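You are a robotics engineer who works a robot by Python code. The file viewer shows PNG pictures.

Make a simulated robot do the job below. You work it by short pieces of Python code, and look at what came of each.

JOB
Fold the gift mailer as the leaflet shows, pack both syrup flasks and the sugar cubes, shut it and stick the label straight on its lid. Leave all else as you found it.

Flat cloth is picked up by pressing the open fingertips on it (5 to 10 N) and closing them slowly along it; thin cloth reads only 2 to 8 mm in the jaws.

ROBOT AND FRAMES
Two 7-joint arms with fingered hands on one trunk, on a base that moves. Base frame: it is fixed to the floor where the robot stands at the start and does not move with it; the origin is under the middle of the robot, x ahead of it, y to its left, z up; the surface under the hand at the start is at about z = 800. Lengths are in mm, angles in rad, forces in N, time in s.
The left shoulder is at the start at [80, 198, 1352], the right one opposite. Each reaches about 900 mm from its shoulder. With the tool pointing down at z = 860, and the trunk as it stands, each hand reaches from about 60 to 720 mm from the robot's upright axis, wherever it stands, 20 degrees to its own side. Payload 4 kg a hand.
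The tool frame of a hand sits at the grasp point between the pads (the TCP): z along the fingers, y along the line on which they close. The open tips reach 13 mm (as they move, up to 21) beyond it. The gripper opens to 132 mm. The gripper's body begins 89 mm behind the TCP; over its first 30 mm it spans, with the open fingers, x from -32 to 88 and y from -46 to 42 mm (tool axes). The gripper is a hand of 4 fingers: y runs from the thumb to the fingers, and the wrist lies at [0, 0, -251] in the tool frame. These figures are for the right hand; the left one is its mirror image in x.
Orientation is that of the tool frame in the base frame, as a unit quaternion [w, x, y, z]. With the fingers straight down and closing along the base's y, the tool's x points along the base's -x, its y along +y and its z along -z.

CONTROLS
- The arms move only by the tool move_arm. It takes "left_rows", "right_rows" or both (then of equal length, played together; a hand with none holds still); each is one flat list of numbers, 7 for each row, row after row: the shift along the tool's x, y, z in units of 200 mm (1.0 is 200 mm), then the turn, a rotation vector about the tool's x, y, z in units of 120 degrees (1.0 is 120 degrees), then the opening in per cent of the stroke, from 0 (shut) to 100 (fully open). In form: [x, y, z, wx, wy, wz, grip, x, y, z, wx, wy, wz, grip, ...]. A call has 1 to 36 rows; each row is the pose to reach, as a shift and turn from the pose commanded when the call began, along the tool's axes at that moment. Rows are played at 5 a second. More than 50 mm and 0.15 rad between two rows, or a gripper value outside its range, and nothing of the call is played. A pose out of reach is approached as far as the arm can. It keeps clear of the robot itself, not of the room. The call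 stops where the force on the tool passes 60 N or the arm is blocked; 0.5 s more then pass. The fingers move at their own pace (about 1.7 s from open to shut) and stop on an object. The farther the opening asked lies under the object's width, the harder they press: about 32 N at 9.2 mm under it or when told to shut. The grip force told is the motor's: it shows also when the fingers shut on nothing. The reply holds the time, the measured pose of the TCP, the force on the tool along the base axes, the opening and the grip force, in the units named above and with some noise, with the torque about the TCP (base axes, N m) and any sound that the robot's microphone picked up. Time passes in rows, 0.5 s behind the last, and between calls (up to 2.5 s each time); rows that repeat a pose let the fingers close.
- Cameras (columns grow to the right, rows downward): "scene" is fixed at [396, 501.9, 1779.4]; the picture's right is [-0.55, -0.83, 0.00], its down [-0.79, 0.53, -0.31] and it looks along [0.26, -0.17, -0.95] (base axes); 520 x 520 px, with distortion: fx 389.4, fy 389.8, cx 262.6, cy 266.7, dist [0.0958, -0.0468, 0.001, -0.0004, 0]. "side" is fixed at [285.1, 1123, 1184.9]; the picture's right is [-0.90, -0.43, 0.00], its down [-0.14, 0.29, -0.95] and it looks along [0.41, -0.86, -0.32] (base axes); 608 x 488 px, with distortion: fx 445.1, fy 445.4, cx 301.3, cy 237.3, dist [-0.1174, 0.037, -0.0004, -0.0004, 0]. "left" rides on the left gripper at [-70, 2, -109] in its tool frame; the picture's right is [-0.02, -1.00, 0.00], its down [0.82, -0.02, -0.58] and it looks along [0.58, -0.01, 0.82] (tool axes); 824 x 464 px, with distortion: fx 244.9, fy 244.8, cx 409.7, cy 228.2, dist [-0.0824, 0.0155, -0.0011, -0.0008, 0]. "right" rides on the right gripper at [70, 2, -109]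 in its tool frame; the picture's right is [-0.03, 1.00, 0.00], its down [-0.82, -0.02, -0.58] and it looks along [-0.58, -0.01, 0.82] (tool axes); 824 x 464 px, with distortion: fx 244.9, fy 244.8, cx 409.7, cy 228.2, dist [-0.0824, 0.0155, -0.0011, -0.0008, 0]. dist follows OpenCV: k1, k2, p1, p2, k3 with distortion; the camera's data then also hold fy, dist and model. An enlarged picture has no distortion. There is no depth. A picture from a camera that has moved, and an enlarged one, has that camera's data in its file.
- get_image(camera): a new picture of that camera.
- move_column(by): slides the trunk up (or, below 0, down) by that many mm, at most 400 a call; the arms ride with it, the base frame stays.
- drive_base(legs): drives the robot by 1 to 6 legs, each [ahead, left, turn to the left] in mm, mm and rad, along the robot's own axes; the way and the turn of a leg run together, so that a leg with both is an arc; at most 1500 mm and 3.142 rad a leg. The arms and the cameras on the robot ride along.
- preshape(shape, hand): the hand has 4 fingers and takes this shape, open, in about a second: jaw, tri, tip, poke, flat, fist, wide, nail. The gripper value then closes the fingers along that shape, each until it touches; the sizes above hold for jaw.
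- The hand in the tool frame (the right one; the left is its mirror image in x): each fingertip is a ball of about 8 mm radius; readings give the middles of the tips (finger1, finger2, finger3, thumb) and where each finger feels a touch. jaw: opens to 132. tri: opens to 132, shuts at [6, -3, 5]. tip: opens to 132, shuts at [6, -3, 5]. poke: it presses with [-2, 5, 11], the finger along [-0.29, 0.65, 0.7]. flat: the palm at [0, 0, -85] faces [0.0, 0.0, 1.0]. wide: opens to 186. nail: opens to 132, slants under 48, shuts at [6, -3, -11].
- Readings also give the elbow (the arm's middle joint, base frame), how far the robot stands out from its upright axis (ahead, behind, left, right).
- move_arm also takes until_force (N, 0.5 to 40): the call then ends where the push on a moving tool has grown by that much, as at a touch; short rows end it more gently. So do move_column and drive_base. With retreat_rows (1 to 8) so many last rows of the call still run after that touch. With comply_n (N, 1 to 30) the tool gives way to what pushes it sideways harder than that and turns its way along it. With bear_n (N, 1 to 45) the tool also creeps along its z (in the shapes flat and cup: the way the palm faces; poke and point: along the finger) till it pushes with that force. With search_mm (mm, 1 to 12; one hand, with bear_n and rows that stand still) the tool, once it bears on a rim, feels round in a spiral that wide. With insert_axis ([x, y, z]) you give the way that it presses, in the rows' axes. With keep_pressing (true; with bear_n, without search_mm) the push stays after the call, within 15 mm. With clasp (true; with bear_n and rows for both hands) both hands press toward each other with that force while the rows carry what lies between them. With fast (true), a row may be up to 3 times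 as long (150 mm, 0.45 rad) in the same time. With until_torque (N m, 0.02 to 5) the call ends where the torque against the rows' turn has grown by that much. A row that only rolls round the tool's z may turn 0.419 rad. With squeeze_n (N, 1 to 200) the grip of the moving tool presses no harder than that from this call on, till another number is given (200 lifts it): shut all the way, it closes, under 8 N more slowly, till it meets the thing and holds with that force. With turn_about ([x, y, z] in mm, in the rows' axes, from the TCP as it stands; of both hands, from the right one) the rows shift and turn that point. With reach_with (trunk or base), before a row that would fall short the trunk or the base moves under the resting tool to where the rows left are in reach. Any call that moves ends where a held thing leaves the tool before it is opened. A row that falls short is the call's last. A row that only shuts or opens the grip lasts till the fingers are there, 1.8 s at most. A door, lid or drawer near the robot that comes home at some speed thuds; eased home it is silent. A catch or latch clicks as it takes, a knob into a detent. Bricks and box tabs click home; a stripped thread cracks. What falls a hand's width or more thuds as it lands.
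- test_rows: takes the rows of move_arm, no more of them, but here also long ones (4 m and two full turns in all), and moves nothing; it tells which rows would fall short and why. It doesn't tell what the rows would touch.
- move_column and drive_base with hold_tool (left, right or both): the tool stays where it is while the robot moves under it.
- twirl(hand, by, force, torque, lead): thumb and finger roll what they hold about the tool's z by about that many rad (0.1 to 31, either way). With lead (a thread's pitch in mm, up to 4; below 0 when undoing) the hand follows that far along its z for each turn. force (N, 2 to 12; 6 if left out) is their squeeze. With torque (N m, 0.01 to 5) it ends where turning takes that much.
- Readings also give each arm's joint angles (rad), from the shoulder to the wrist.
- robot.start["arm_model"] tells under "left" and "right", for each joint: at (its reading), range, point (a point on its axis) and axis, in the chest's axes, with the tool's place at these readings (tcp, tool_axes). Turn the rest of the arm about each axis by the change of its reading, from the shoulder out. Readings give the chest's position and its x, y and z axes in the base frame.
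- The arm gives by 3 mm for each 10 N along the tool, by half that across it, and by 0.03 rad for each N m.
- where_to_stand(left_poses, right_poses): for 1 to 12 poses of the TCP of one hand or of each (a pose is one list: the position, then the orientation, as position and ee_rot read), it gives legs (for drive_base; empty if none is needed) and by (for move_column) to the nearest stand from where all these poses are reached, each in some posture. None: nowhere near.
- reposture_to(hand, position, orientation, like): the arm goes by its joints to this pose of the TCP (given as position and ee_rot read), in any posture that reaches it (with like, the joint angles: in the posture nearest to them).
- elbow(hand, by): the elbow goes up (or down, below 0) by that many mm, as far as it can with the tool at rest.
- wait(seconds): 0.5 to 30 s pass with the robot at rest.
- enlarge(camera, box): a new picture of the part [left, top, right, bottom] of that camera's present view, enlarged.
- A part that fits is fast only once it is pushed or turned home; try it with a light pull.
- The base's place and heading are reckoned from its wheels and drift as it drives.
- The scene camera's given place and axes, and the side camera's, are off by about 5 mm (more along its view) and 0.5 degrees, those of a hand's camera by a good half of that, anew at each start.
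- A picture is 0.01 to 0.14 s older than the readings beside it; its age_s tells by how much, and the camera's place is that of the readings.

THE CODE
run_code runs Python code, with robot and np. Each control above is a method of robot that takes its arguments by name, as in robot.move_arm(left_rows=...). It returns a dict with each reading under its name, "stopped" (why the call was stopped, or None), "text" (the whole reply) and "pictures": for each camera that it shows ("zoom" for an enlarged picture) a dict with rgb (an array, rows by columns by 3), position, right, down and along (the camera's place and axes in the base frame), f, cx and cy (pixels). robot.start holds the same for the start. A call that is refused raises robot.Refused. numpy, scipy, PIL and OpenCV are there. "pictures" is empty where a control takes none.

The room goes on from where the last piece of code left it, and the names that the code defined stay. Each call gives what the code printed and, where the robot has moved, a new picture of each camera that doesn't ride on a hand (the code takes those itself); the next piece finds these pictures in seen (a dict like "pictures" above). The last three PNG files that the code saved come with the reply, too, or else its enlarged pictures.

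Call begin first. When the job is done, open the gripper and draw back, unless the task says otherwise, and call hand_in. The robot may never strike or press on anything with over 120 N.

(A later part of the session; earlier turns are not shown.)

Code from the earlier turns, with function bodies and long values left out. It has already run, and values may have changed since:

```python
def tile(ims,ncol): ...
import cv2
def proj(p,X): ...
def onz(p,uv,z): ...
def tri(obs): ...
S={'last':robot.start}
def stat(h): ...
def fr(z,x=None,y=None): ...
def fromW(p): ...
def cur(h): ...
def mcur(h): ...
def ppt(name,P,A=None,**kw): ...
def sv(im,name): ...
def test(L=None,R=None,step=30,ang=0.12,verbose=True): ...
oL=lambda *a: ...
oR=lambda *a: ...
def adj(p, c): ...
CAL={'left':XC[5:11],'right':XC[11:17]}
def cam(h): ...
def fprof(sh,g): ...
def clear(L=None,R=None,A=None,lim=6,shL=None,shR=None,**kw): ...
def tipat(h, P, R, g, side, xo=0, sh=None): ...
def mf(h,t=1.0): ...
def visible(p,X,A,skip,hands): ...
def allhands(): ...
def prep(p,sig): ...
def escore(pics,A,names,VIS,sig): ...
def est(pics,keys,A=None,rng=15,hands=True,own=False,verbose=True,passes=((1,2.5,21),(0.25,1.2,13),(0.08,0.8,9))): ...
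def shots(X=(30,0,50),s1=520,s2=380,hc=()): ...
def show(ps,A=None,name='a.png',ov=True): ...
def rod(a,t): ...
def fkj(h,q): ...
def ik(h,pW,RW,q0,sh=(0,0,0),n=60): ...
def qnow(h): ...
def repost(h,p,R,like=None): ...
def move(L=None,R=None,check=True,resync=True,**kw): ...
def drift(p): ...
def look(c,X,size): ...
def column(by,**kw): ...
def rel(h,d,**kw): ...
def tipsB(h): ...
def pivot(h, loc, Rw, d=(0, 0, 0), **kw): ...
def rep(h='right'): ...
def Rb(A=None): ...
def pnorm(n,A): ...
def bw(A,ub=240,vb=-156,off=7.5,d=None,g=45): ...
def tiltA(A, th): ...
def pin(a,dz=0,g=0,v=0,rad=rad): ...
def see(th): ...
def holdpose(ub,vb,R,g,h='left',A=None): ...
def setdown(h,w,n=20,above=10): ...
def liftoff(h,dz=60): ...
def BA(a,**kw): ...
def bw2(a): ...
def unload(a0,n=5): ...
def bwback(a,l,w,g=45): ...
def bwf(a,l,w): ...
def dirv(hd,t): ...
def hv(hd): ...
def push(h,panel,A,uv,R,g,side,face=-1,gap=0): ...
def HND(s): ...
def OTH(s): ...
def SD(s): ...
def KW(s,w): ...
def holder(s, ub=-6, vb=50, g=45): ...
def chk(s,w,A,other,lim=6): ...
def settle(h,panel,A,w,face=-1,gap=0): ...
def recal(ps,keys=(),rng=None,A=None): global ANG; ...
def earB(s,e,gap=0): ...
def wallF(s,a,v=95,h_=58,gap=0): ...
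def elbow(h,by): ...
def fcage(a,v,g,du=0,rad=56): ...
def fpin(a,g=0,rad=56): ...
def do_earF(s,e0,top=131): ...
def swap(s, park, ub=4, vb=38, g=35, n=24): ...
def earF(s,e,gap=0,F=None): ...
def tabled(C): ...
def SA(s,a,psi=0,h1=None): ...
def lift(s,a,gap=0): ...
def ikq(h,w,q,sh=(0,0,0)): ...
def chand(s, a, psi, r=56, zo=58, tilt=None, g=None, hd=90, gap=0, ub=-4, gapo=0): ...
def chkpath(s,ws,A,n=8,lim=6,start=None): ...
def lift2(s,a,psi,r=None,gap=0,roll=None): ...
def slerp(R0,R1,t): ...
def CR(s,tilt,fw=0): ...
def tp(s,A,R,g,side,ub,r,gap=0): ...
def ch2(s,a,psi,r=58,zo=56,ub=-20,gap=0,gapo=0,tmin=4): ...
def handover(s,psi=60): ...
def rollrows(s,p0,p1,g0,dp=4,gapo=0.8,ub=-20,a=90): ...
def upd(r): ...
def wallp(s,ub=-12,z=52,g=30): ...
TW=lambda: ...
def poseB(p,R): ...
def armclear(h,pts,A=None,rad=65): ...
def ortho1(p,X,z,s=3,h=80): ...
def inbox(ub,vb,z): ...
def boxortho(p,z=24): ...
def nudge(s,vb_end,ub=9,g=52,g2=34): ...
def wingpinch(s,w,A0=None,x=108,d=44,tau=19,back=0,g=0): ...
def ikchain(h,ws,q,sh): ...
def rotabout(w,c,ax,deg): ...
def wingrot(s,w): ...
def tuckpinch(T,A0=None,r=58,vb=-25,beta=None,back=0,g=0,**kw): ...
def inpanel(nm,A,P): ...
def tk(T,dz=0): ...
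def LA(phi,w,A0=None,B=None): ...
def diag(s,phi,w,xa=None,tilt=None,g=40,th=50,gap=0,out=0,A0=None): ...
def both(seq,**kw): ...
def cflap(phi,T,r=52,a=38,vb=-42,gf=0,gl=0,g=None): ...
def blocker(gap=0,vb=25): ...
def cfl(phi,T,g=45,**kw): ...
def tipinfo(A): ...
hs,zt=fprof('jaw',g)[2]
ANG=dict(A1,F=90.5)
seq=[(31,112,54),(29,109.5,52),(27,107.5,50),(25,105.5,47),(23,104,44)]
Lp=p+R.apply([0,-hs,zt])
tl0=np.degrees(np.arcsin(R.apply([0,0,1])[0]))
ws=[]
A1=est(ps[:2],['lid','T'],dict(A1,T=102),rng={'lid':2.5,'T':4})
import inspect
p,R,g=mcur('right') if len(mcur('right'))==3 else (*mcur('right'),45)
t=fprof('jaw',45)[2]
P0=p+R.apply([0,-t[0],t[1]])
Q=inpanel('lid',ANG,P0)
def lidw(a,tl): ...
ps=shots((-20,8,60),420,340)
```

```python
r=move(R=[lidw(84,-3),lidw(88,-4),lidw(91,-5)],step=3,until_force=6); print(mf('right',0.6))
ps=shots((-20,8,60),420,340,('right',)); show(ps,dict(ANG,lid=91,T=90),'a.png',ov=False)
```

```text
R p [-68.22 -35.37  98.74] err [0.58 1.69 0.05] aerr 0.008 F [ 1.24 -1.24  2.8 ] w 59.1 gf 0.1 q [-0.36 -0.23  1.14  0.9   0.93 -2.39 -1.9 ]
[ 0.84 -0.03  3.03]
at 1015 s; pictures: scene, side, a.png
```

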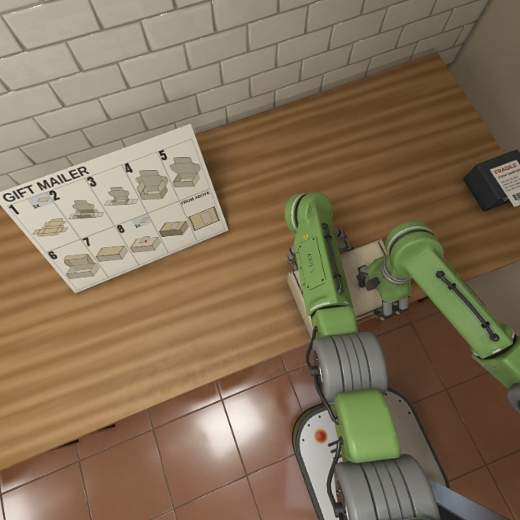

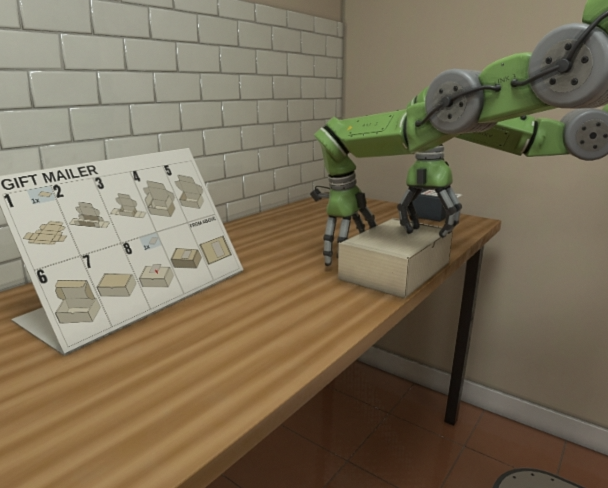

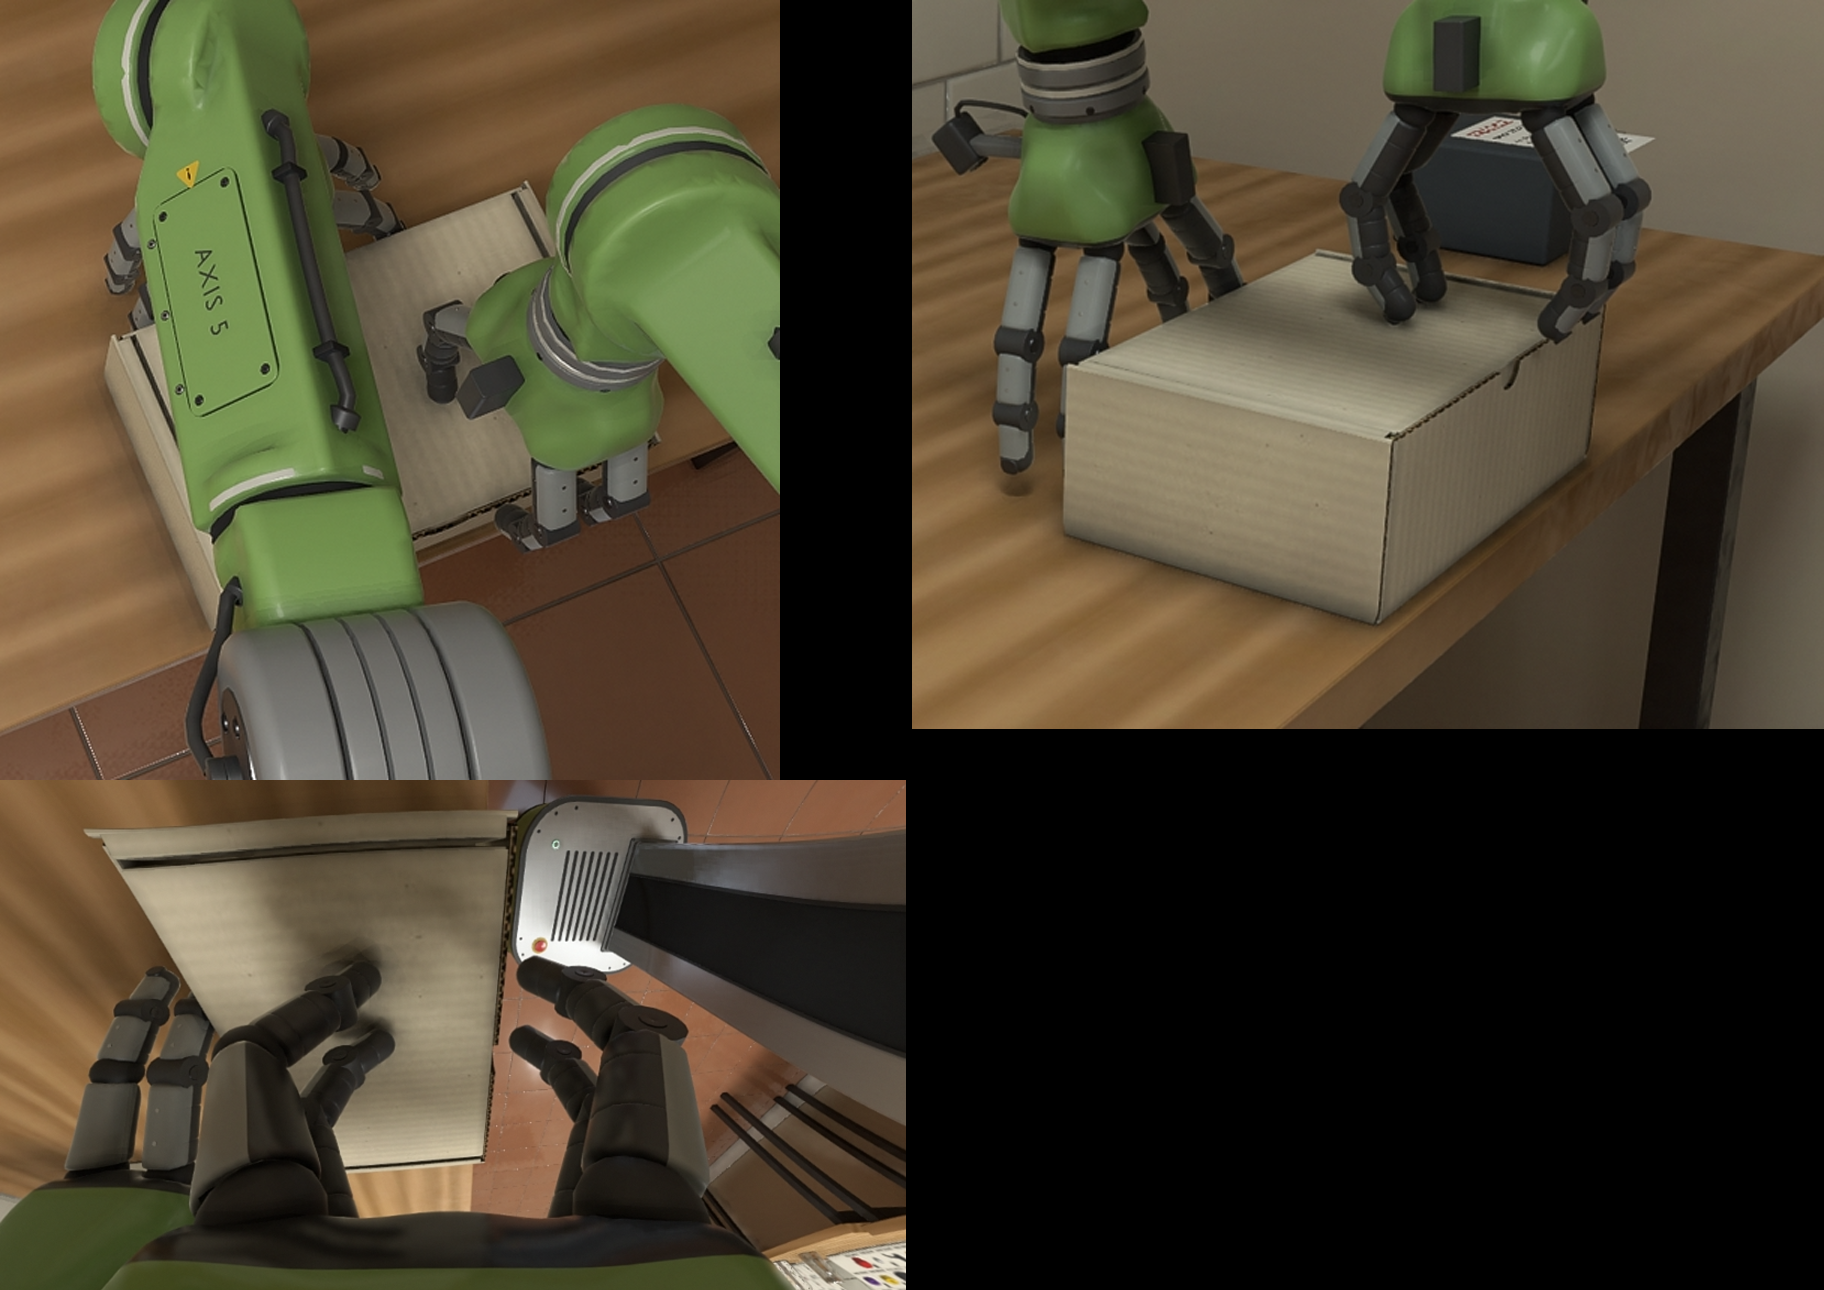

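```python
for k in range(3):
    r=rel('right',[0,0,-1.5],step=1,until_force=5,cmd=True); f=mf('right',0.5); print(k,f,mcur('right')[0])
    if f[2]>7 or r['stopped']: break
p1=look('side',(-60,60,70),260)
r=rel('right',[0,0,25],step=5,cmd=True); upd(robot.wait(seconds=1.5))
p2=look('side',(-60,60,70),260)
show([p1,p2,cam('right')],None,'a.png',ov=False)
```

```text
R p [-68.32 -35.4   98.34] err [0.48 1.66 1.15] aerr 0.009 F [0.99 0.15 3.6 ] w 59.3 gf 0.1 q [-0.36 -0.23  1.13  0.9   0.93 -2.39 -1.9 ]
0 [0.4  0.5  2.71] [-69.   -37.63  97.74]
R p [-68.22 -37.43  97.84] err [ 0.58 -0.37  2.15] aerr 0.008 F [-0.22 -0.36  4.9 ] w 58.7 gf 0.1 q [-0.36 -0.23  1.13  0.9   0.92 -2.38 -1.9 ]
1 [ 0.02 -0.73  3.57] [-68.42 -37.48  97.34]
R p [-68.61 -37.53  97.44] err [ 0.19 -0.47  3.25] aerr 0.015 F [-2.38 -0.8   7.5 ] w 58.6 gf 0.0 q [-0.36 -0.23  1.12  0.9   0.92 -2.37 -1.91]
2 [-1.26  0.45  7.71] [-68.61 -37.53  97.44]
R p [-68.68 -37.65 118.64] err [ 0.12 -0.59 -0.55] aerr 0.006 F [ 0.17 -0.27  1.  ] w 59.2 gf 0.0 q [-0.36 -0.25  1.21  0.87  0.98 -2.46 -1.84]
at 1022 s; pictures: scene, side, a.png
```

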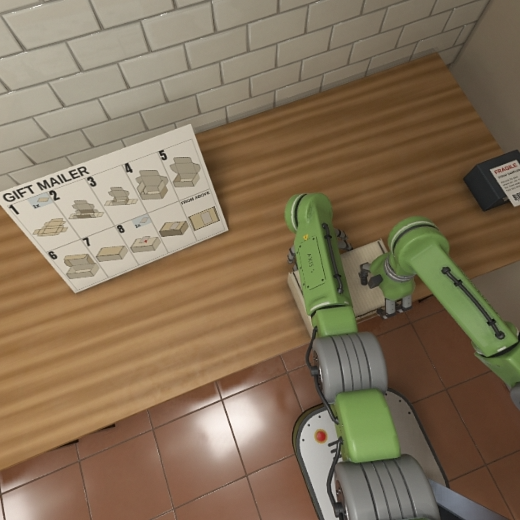

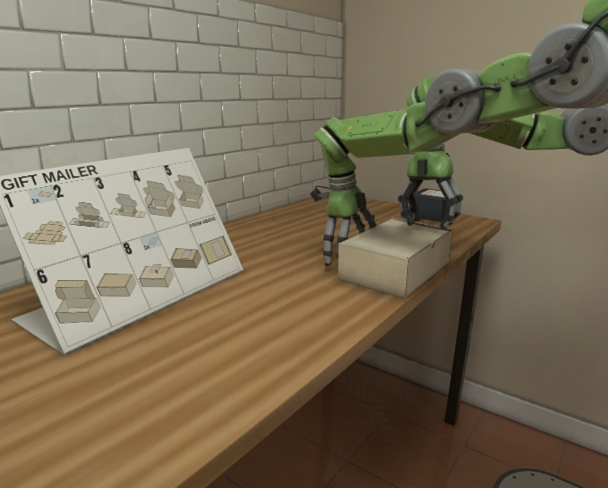

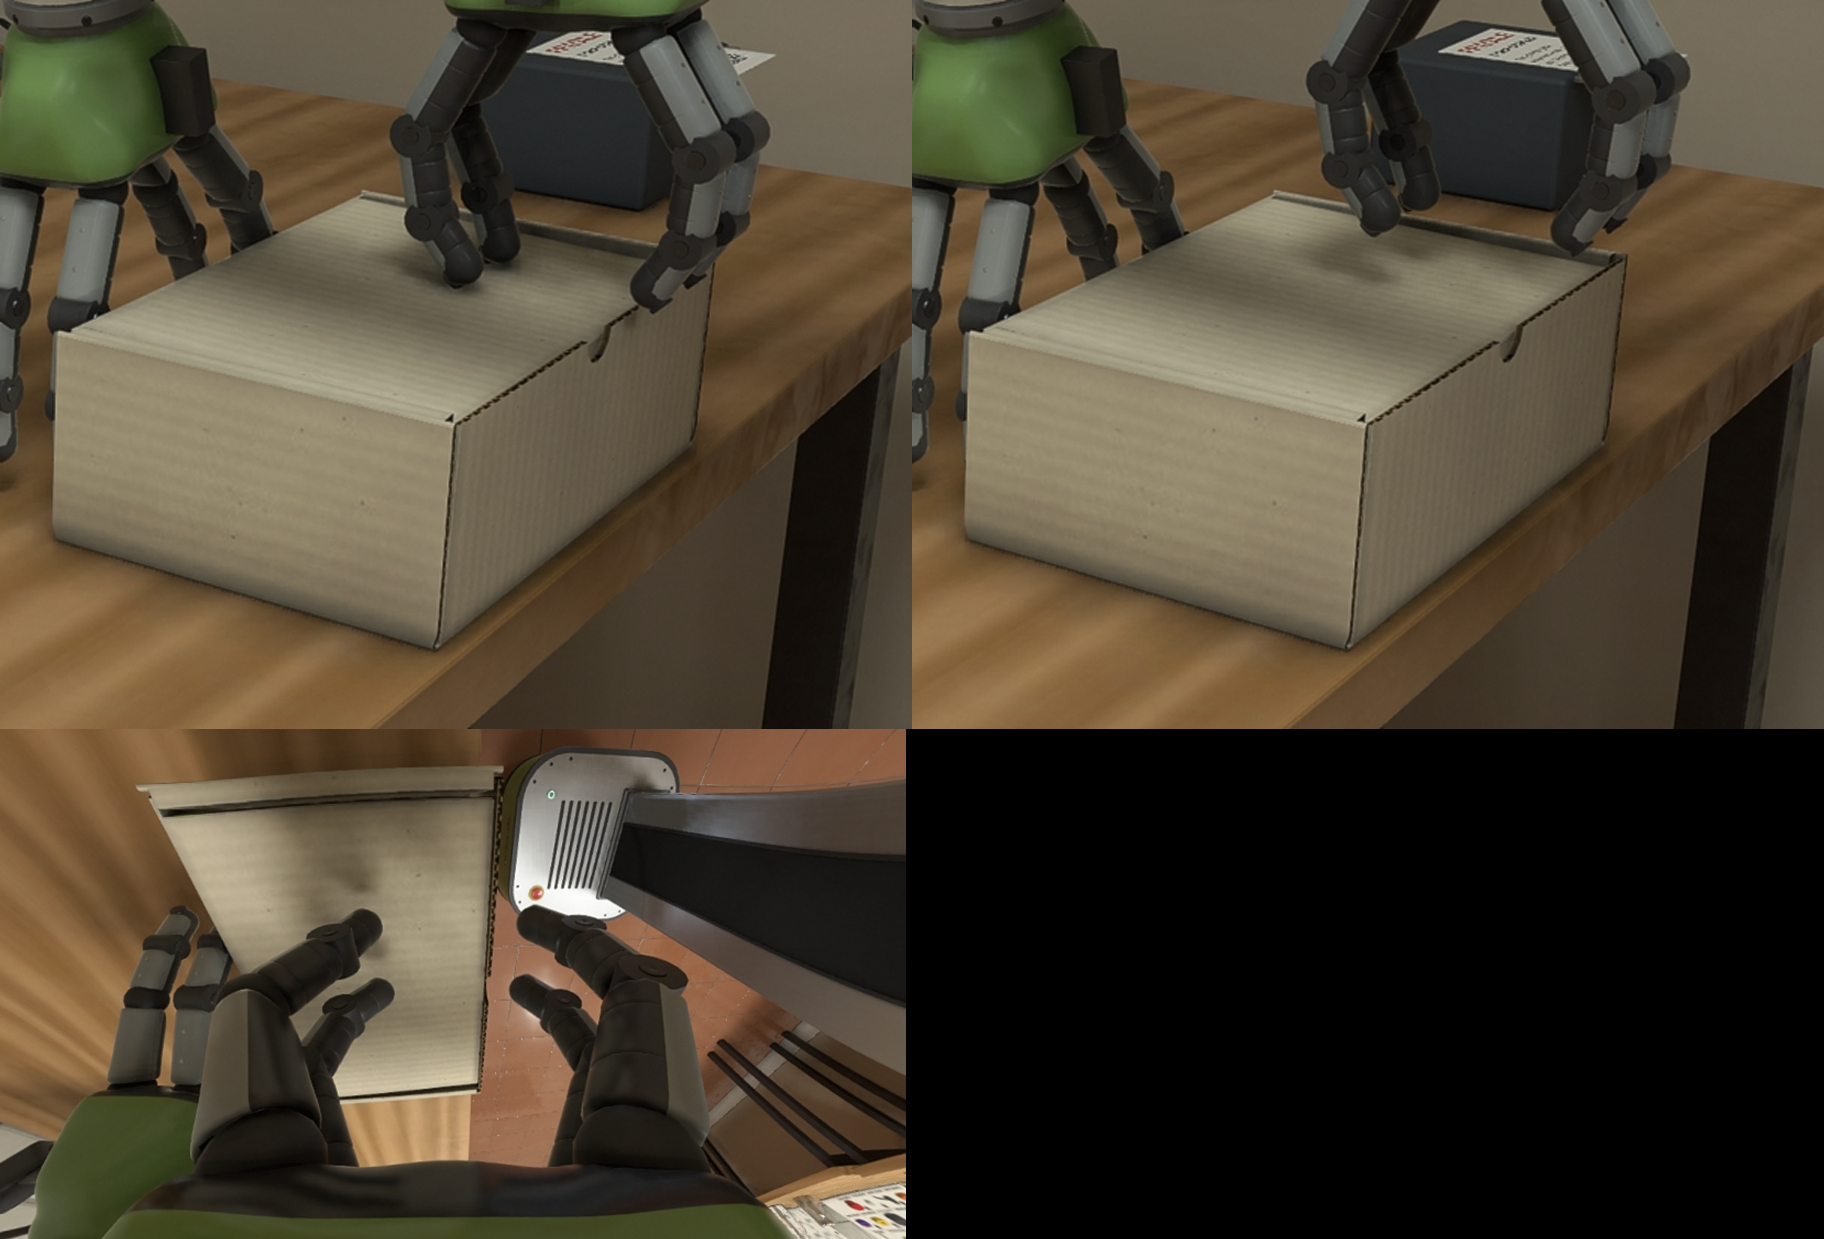

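```python
ANG.update(lid=92,T=88)
pL,RL,gL=cur('left')
ws=[(pL+[10,0,3],RL,100),(pL+[14,10,55],RL,100),(pL+[14,110,95],RL,100),(np.array([60,240,220.]),oL(-50),100)]
print(chkpath('L',ws,ANG))
move(L=ws,step=20)
ps=shots((-20,8,60),420,340); show(ps,ANG,'a.png')
```

```text
Traceback (most recent call last):
  File "code152", line 4, in <module>
    print(chkpath('L',ws,ANG))
          ~~~~~~~^^^^^^^^^^^^
  File "code78", line 2, in chkpath
    h=HND(s); w0=start or cur(h); out={}
  File "code49", line 10, in HND
    def HND(s): return 'left' if s>0 else 'right'
                                 ^^^
TypeError: '>' not supported between instances of 'str' and 'int'
at 1022 s; pictures: none, as the robot has not moved
```

```python
print(chkpath(1,ws,ANG))
move(L=ws,step=20)
ps=shots((-20,8,60),420,340); show(ps,ANG,'a.png')
```

```text
{'L.dist+-B': (2.0, 0, np.float64(0.12)), 'L.dist--B': (-1.0, 0, np.float64(0.12)), 'L.mid+-B': (1.0, 0, np.float64(0.12)), 'L.mid--B': (-1.0, 0, np.float64(0.12)), 'L.prox+-B': (2.0, 0, np.float64(0.12)), 'L.tip+-B': (2.0, 0, np.float64(0.12)), 'L.tip--B': (-1.0, 0, np.float64(0.12)), 'L.dist--lid': (4.0, 0, np.float64(0.12)), 'L.mid+-lid': (5.0, 0, np.float64(0.12)), 'L.mid--lid': (0.0, 0, np.float64(0.12)), 'L.prox+-lid': (3.0, 0, np.float64(0.12))}
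L p [ 58.26 241.35 219.44] err [-1.74  1.35 -0.56] aerr 0.007 F [-0.1  -0.02 -0.1 ] w 131.8 gf 0.1 q [ 0.06  0.2   1.22  0.53  0.99 -2.51  1.63]
at 1026 s; pictures: scene, side, a.png
```

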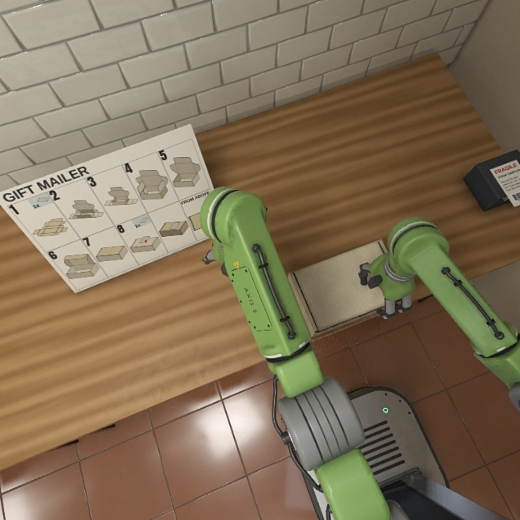

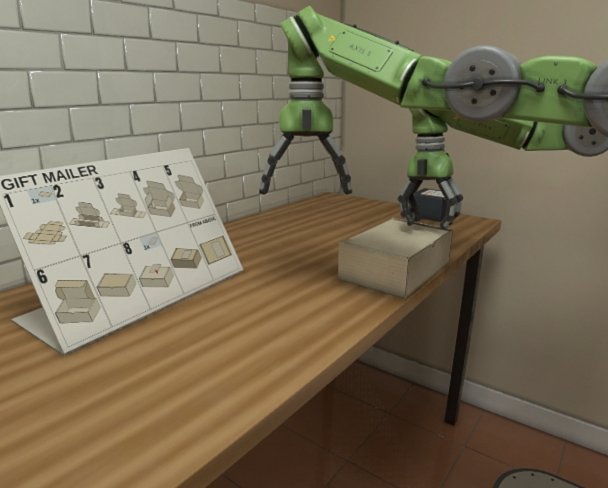

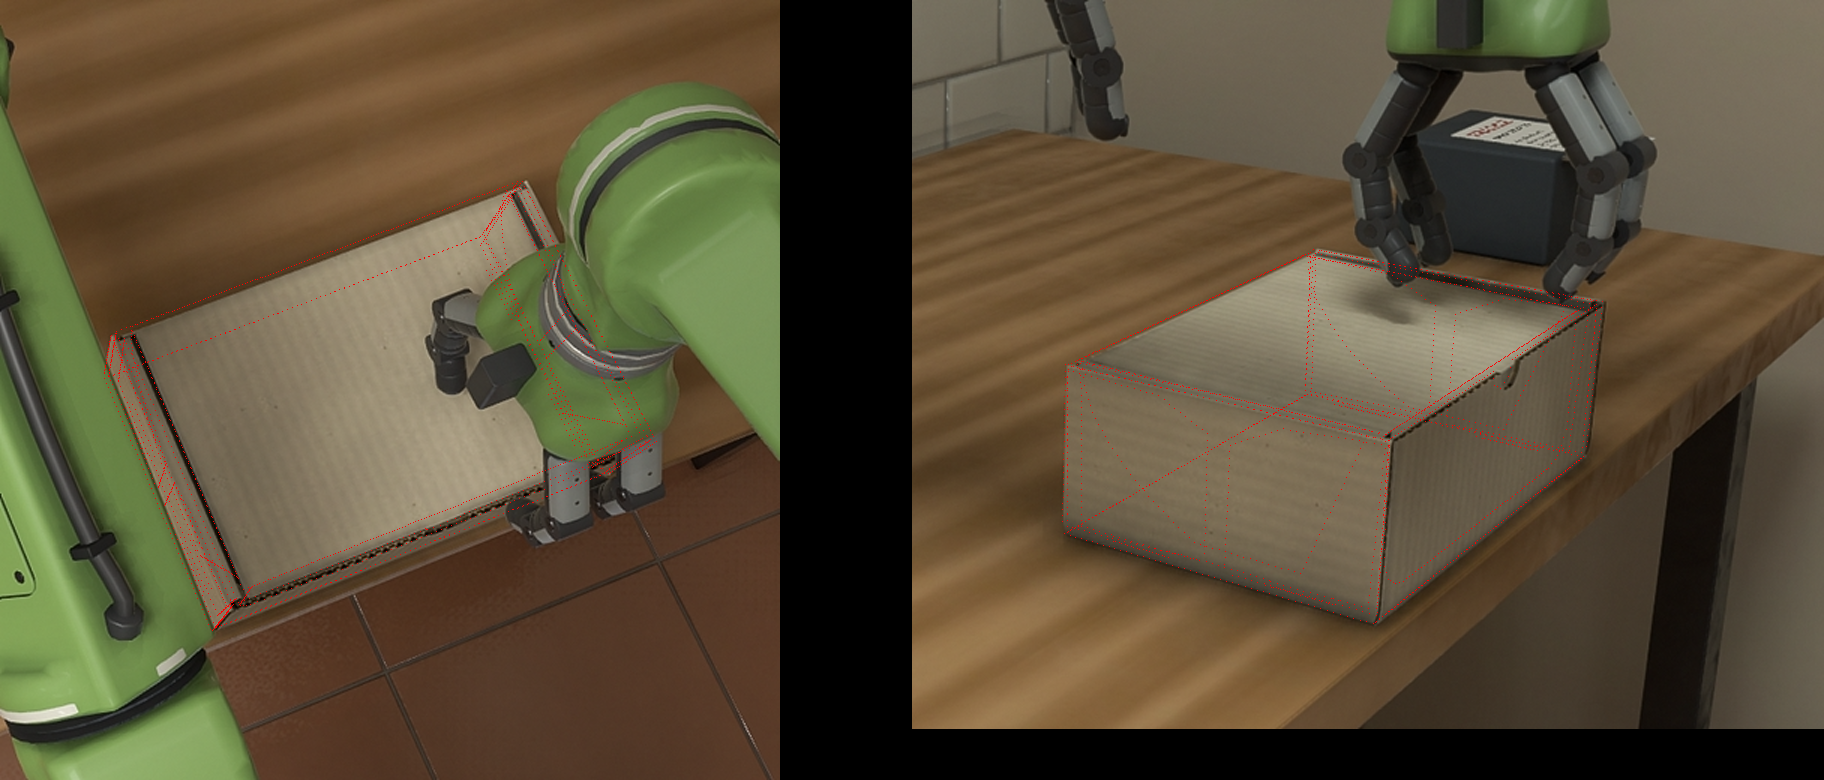

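```python
Rp=oR(180,15,0)
t=fprof('jaw',100)[2]; print(t)
# leading tips: tool x=-18 (toward +u)
def pushw(u,v=ANG['y']-2,z=26,R=Rp):
    off=R.apply([-18,0,t[1]]); return (np.array([u-8,v,z])-off,R,100)
uf=ANG['x']-78.0
for w in[pushw(uf-20),pushw(uf-1)]: print(w[0],clear(R=w,lim=10))
pR,RR,gR=cur('right')
ws=[(pR+[-20,0,20],RR,45),(np.array([-135,0,140.]),oR(225,10,0),100),(pushw(uf-22)[0]+[0,0,90],Rp,100),pushw(uf-22)]
print(chkpath(-1,ws,ANG)); print(test(None,ws,30,0.12,True))
```

```text
[74.  5.]
[-144.88    6.68   26.17] []
[-125.88    6.68   26.17] ['R.dist+-F 0', 'R.dist--F 4', 'R.mid+-F 5', 'R.mid--F 8', 'R.tip+-F -0', 'R.tip--F 4', 'R.dist+-T 5', 'R.dist--T 9', 'R.mid+-T 9', 'R.tip+-T 4', 'R.tip--T 8']
{}
TEST 19 rows: ['every row is in reach']
True
at 1026 s; pictures: scene, side
```

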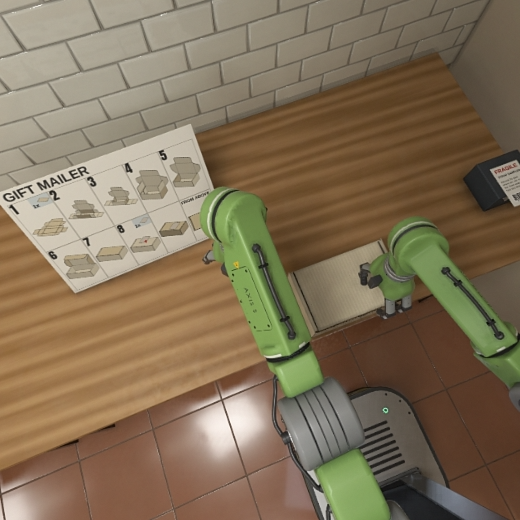

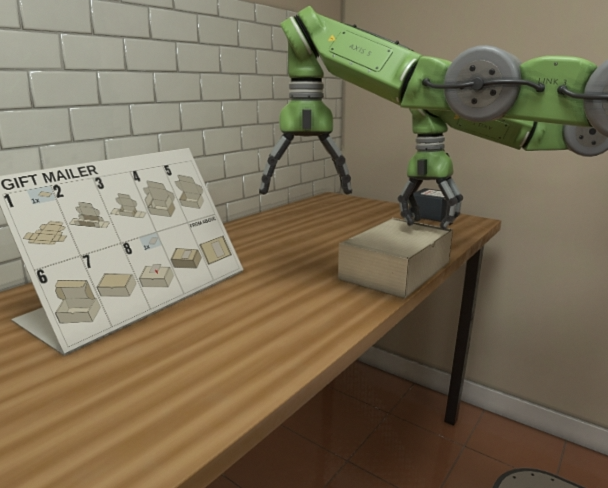

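```python
ws[-1]=pushw(uf-22,z=30)
move(R=ws,step=20)
r=move(R=[pushw(uf+22,z=30)],step=4,until_force=5); print(mf('right',0.5))
move(R=[pushw(uf-5,z=32)],step=10)
ps=shots((0,8,60),420,340); 
S['posepanels']=['F','oL','oR','sL','sR']
A=est(ps,['x','y','yaw'],dict(ANG,x=ANG['x']+22),rng={'x':6,'y':5,'yaw':3}); show(ps,A,'a.png')
```

```text
R p [-147.28    7.95   30.24] err [-0.4   1.27  0.07] aerr 0.004 F [-0.61  0.36  0.5 ] w 132.2 gf 0.0 q [-0.69 -0.75  1.23  1.14  0.34 -1.7  -0.35]
R p [-102.2     5.31   32.74] err [ 0.68 -1.38  2.57] aerr 0.003 F [-1.04 -0.36 -0.1 ] w 132.2 gf 0.1 q [-0.6  -0.6   1.19  1.04  0.36 -1.69 -0.44]
[-0.59 -0.11 -0.29]
R p [-130.11    6.06   33.34] err [-0.23 -0.62  1.17] aerr 0.006 F [-0.02  0.1  -0.4 ] w 132.2 gf 0.0 q [-0.65 -0.7   1.22  1.11  0.35 -1.7  -0.39]
est {'x': 1.1, 'y': 9.8, 'yaw': 0.6}
at 1036 s; pictures: scene, side, a.png
```

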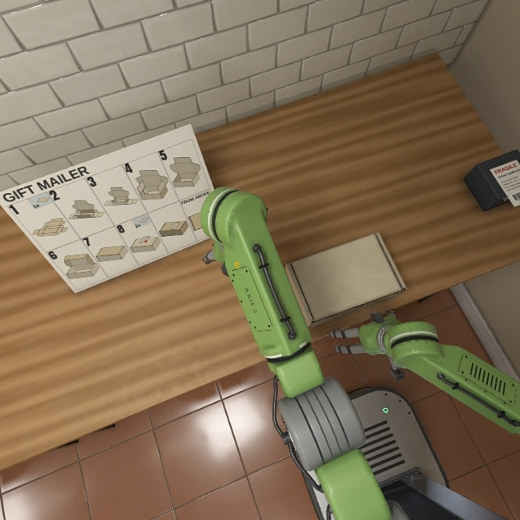

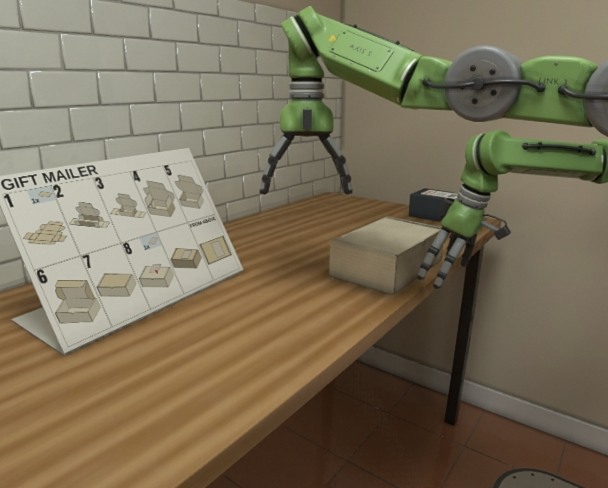

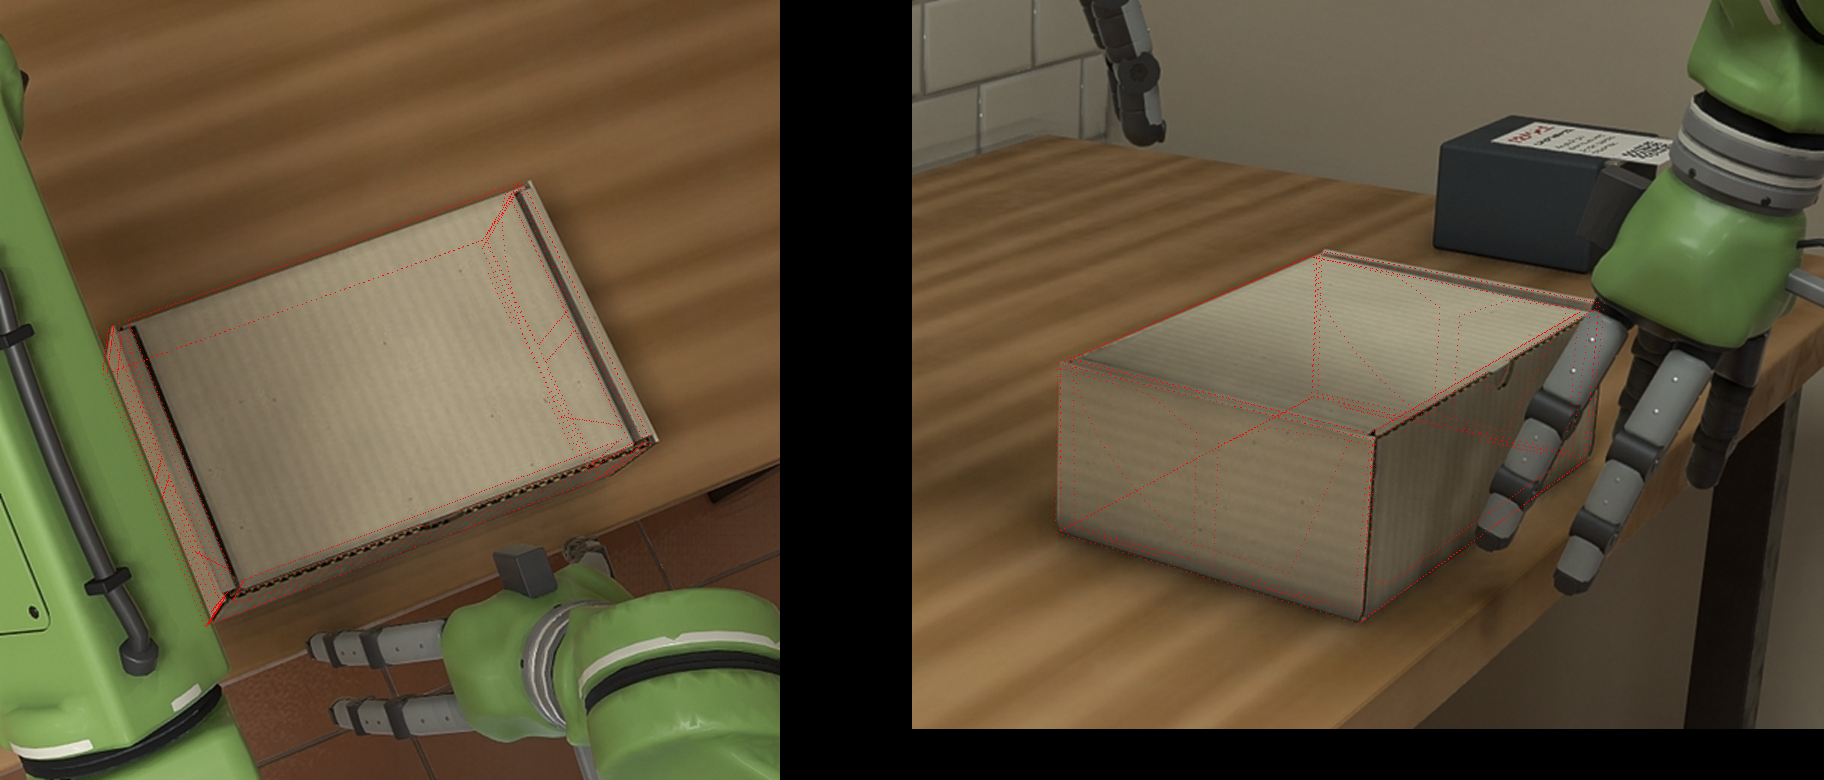

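```python
ANG.update(A)
pd=[look('scene',(100,-490,90),260),look('side',(100,-490,60),260)]
show(pd,None,'a.png',ov=False)
z1=robot.enlarge(camera='scene',box=[120,180,235,270])['pictures']['zoom']
z2=robot.enlarge(camera='side',box=[130,210,245,300])['pictures']['zoom']
print(z1['rgb'].shape,z2['rgb'].shape)
sv(tile([cv2.resize(z['rgb'],None,fx=1.6,fy=1.6,interpolation=cv2.INTER_CUBIC) for z in(z1,z2)],2),'b.png')
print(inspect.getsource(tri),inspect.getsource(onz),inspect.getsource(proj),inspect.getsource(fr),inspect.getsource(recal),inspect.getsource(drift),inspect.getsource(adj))
print(CAL)
```

```text
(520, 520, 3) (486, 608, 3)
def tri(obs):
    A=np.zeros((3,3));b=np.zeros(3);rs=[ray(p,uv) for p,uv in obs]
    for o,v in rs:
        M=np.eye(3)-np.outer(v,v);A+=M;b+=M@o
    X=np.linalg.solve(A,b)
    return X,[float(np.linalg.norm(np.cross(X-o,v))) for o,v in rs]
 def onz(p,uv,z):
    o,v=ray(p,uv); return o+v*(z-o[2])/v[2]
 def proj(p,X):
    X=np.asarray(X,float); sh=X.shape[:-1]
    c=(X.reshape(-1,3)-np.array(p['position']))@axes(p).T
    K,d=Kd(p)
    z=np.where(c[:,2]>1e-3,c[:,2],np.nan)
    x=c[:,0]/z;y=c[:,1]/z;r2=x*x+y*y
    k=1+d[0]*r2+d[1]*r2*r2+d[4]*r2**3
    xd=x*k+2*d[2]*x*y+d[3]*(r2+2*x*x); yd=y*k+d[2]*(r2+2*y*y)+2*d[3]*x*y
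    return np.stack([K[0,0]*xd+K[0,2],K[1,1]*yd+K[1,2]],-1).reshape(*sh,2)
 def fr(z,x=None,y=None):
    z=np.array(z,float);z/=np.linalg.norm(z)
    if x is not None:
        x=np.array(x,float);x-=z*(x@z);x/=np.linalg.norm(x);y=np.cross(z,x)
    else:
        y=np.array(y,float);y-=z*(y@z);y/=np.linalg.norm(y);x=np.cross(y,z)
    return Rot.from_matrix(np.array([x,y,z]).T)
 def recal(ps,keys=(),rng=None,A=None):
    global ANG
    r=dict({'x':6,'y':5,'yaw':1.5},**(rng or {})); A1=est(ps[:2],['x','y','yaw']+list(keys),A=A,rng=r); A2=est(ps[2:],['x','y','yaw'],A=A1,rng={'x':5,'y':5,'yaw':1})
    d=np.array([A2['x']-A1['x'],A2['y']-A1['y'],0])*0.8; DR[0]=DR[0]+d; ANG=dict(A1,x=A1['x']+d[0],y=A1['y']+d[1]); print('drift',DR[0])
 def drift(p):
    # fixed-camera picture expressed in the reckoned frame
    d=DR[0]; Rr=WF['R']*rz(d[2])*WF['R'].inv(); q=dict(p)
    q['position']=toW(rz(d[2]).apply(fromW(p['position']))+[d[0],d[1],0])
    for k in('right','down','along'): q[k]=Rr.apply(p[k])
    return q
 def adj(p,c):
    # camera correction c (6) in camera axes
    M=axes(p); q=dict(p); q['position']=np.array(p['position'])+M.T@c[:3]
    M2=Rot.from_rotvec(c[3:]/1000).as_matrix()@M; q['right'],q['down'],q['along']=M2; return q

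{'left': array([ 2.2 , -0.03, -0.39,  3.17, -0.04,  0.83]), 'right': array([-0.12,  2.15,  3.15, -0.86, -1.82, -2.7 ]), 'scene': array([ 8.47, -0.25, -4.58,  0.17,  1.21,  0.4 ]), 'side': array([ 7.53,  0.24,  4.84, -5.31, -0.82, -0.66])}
at 1036 s; pictures: a.png, b.png
```

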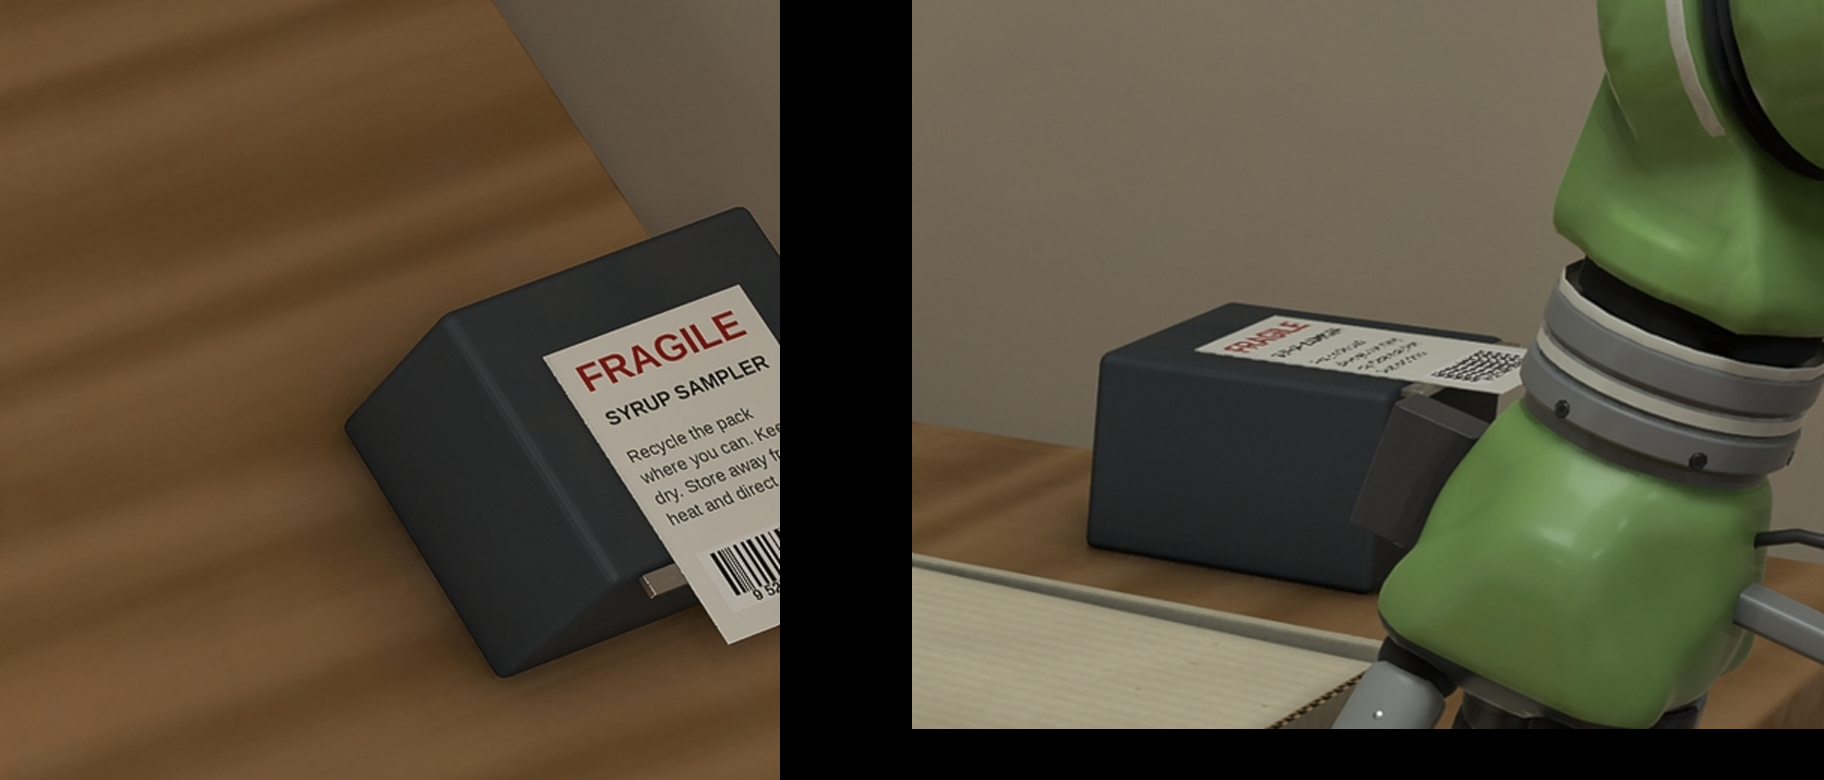

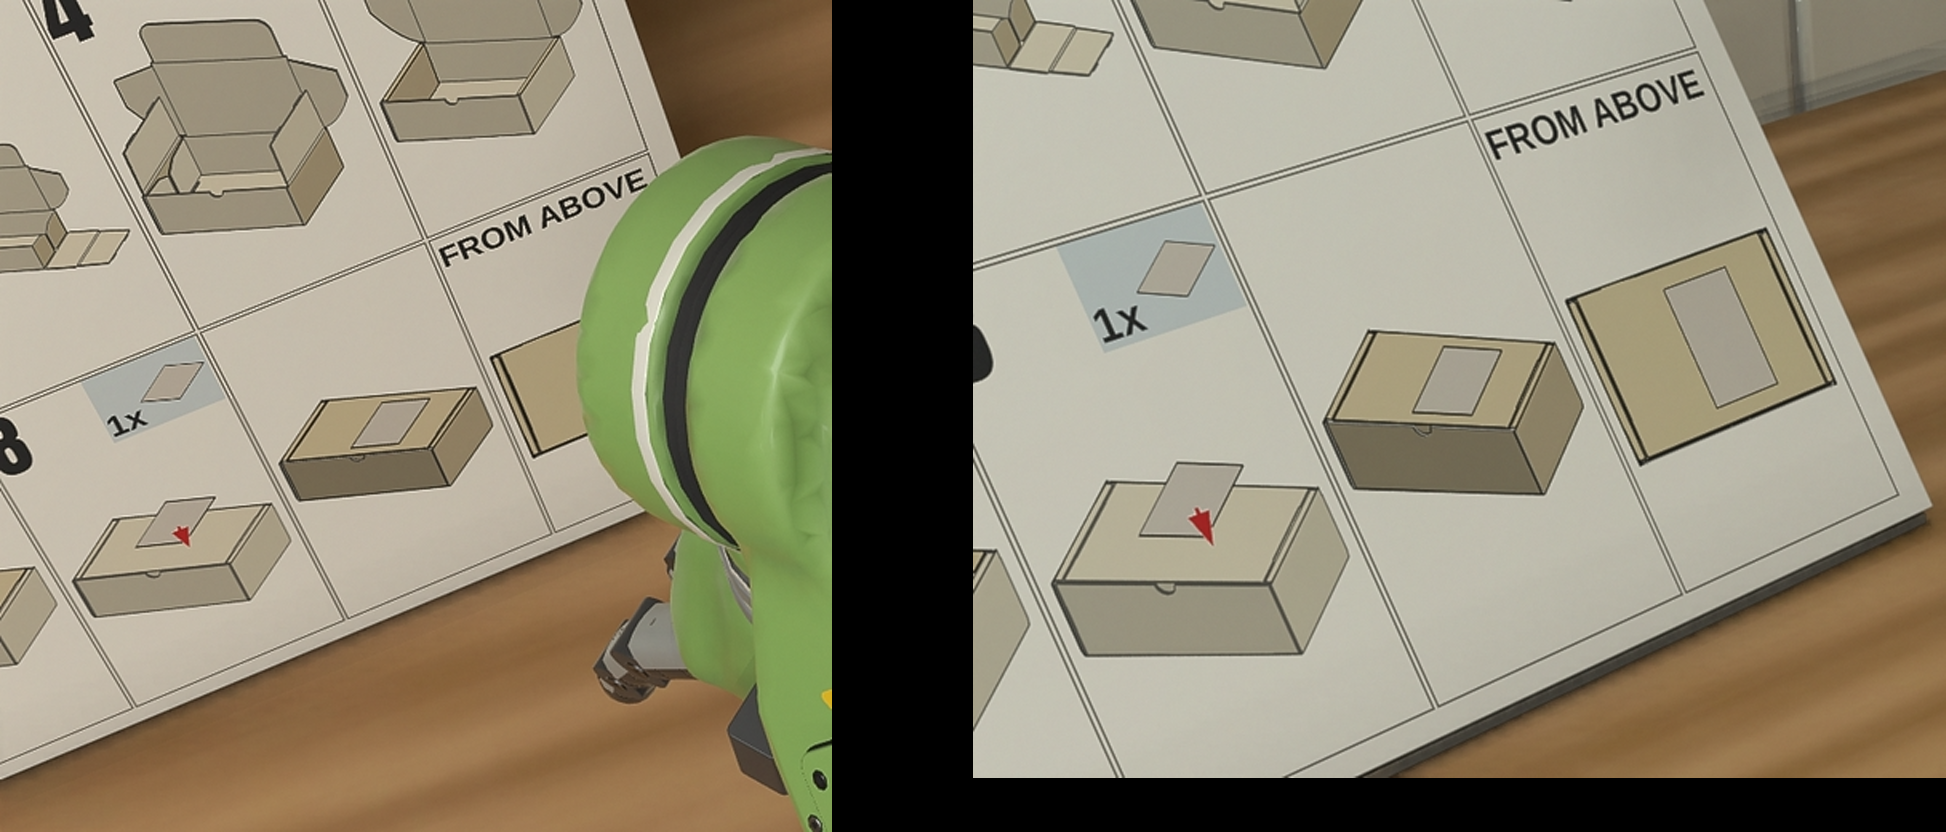

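```python
def px(x,y,o=0): return ((x-o+0.5)/1.5-0.5,(y+0.5)/1.5-0.5)
for nm,a,b in[('FL',(543,357),(1195,351)),('FR',(740,285),(1275,316)),('NL',(729,644),(1505,393)),('disp back left bottom',(345,427),(1087,544)),('disp back left top',(447,316),(1103,357)),('disp back right top',(742,208),(1231,303)),('disp front left bottom',(500,678),(1375,593))]:
    X,e=tri([(pd[0],px(*a)),(pd[1],px(*b,o=912))]); print(nm,fromW(X),np.round(e,1))
for g in (0,5,10,20,30,40): print(g,fprof('jaw',g))
print(S['last']['right_elbow'],fromW(S['last']['right_elbow']))
print(robot.start['arm_model']['right'])
```

```text
FL [ 142.24 -455.15   74.67] [0.3 0.3]
FR [ 144.59 -531.27   74.91] [0.1 0.1]
NL [  28.04 -458.55   75.07] [0.3 0.3]
disp back left bottom [ 167.8  -433.18    1.45] [0.4 0.4]
disp back left top [ 168.15 -434.32   72.35] [0. 0.]
disp back right top [ 170.84 -548.87   73.68] [0.4 0.4]
disp front left bottom [  59.86 -437.15    1.33] [1.3 1.3]
0 [[ 37.  -38.5]
 [ 22.5  -7.5]
 [  5.5   5.7]]
5 [[ 39.5  -39.25]
 [ 25.92  -7.92]
 [  9.17   5.62]]
10 [[ 42.   -40.  ]
 [ 29.33  -8.33]
 [ 12.83   5.53]]
20 [[ 47.   -41.5 ]
 [ 36.17  -9.17]
 [ 20.17   5.37]]
30 [[ 52.  -43. ]
 [ 43.  -10. ]
 [ 27.5   5.2]]
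40 [[ 53.14 -43.43]
 [ 47.14 -10.57]
 [ 34.14   5.17]]
[32.1, 104.9, 1098.2] [-440.48 -178.7   296.34]
{'at': [-0.4681, -0.42638, 1.00112, 1.45142, 1.96035, 2.73703, 0.85765], 'range': [[-1.8675, 1.8675], [-1.15192, 2.16421], [-0.45379, 1.65806], [0.03491, 2.56563], [-2.86234, 2.86234], [-2.86234, 2.86234], [-3.00197, 3.00197]], 'point': [[78.4, -198.2, 100.2], [78.5, -198.1, 0.1], [16.7, -229.4, -152.8], [125.3, -174.5, -274.1], [217.6, -127.8, -263.4], [383.8, -43.8, -171.9], [384.0, -43.7, -241.9]], 'axis': [[0.0011, 0.0004, -1.0], [0.4512, -0.8924, 0.0001], [0.4512, -0.8924, 0.0001], [0.4512, -0.8924, 0.0001], [0.801, 0.405, 0.4409], [0.5675, 0.6553, -0.4985], [0.0015, 0.0012, -1.0]], 'slides': [False, False, False, False, False, False, False], 'tcp': [384.2, -43.5, -423.2], 'tool_axes': [[-1.0, 0.0003, -0.0015], [0.0003, 1.0, 0.0012], [0.0015, 0.0012, -1.0]]}
at 1036 s; pictures: none, as the robot has not moved
```

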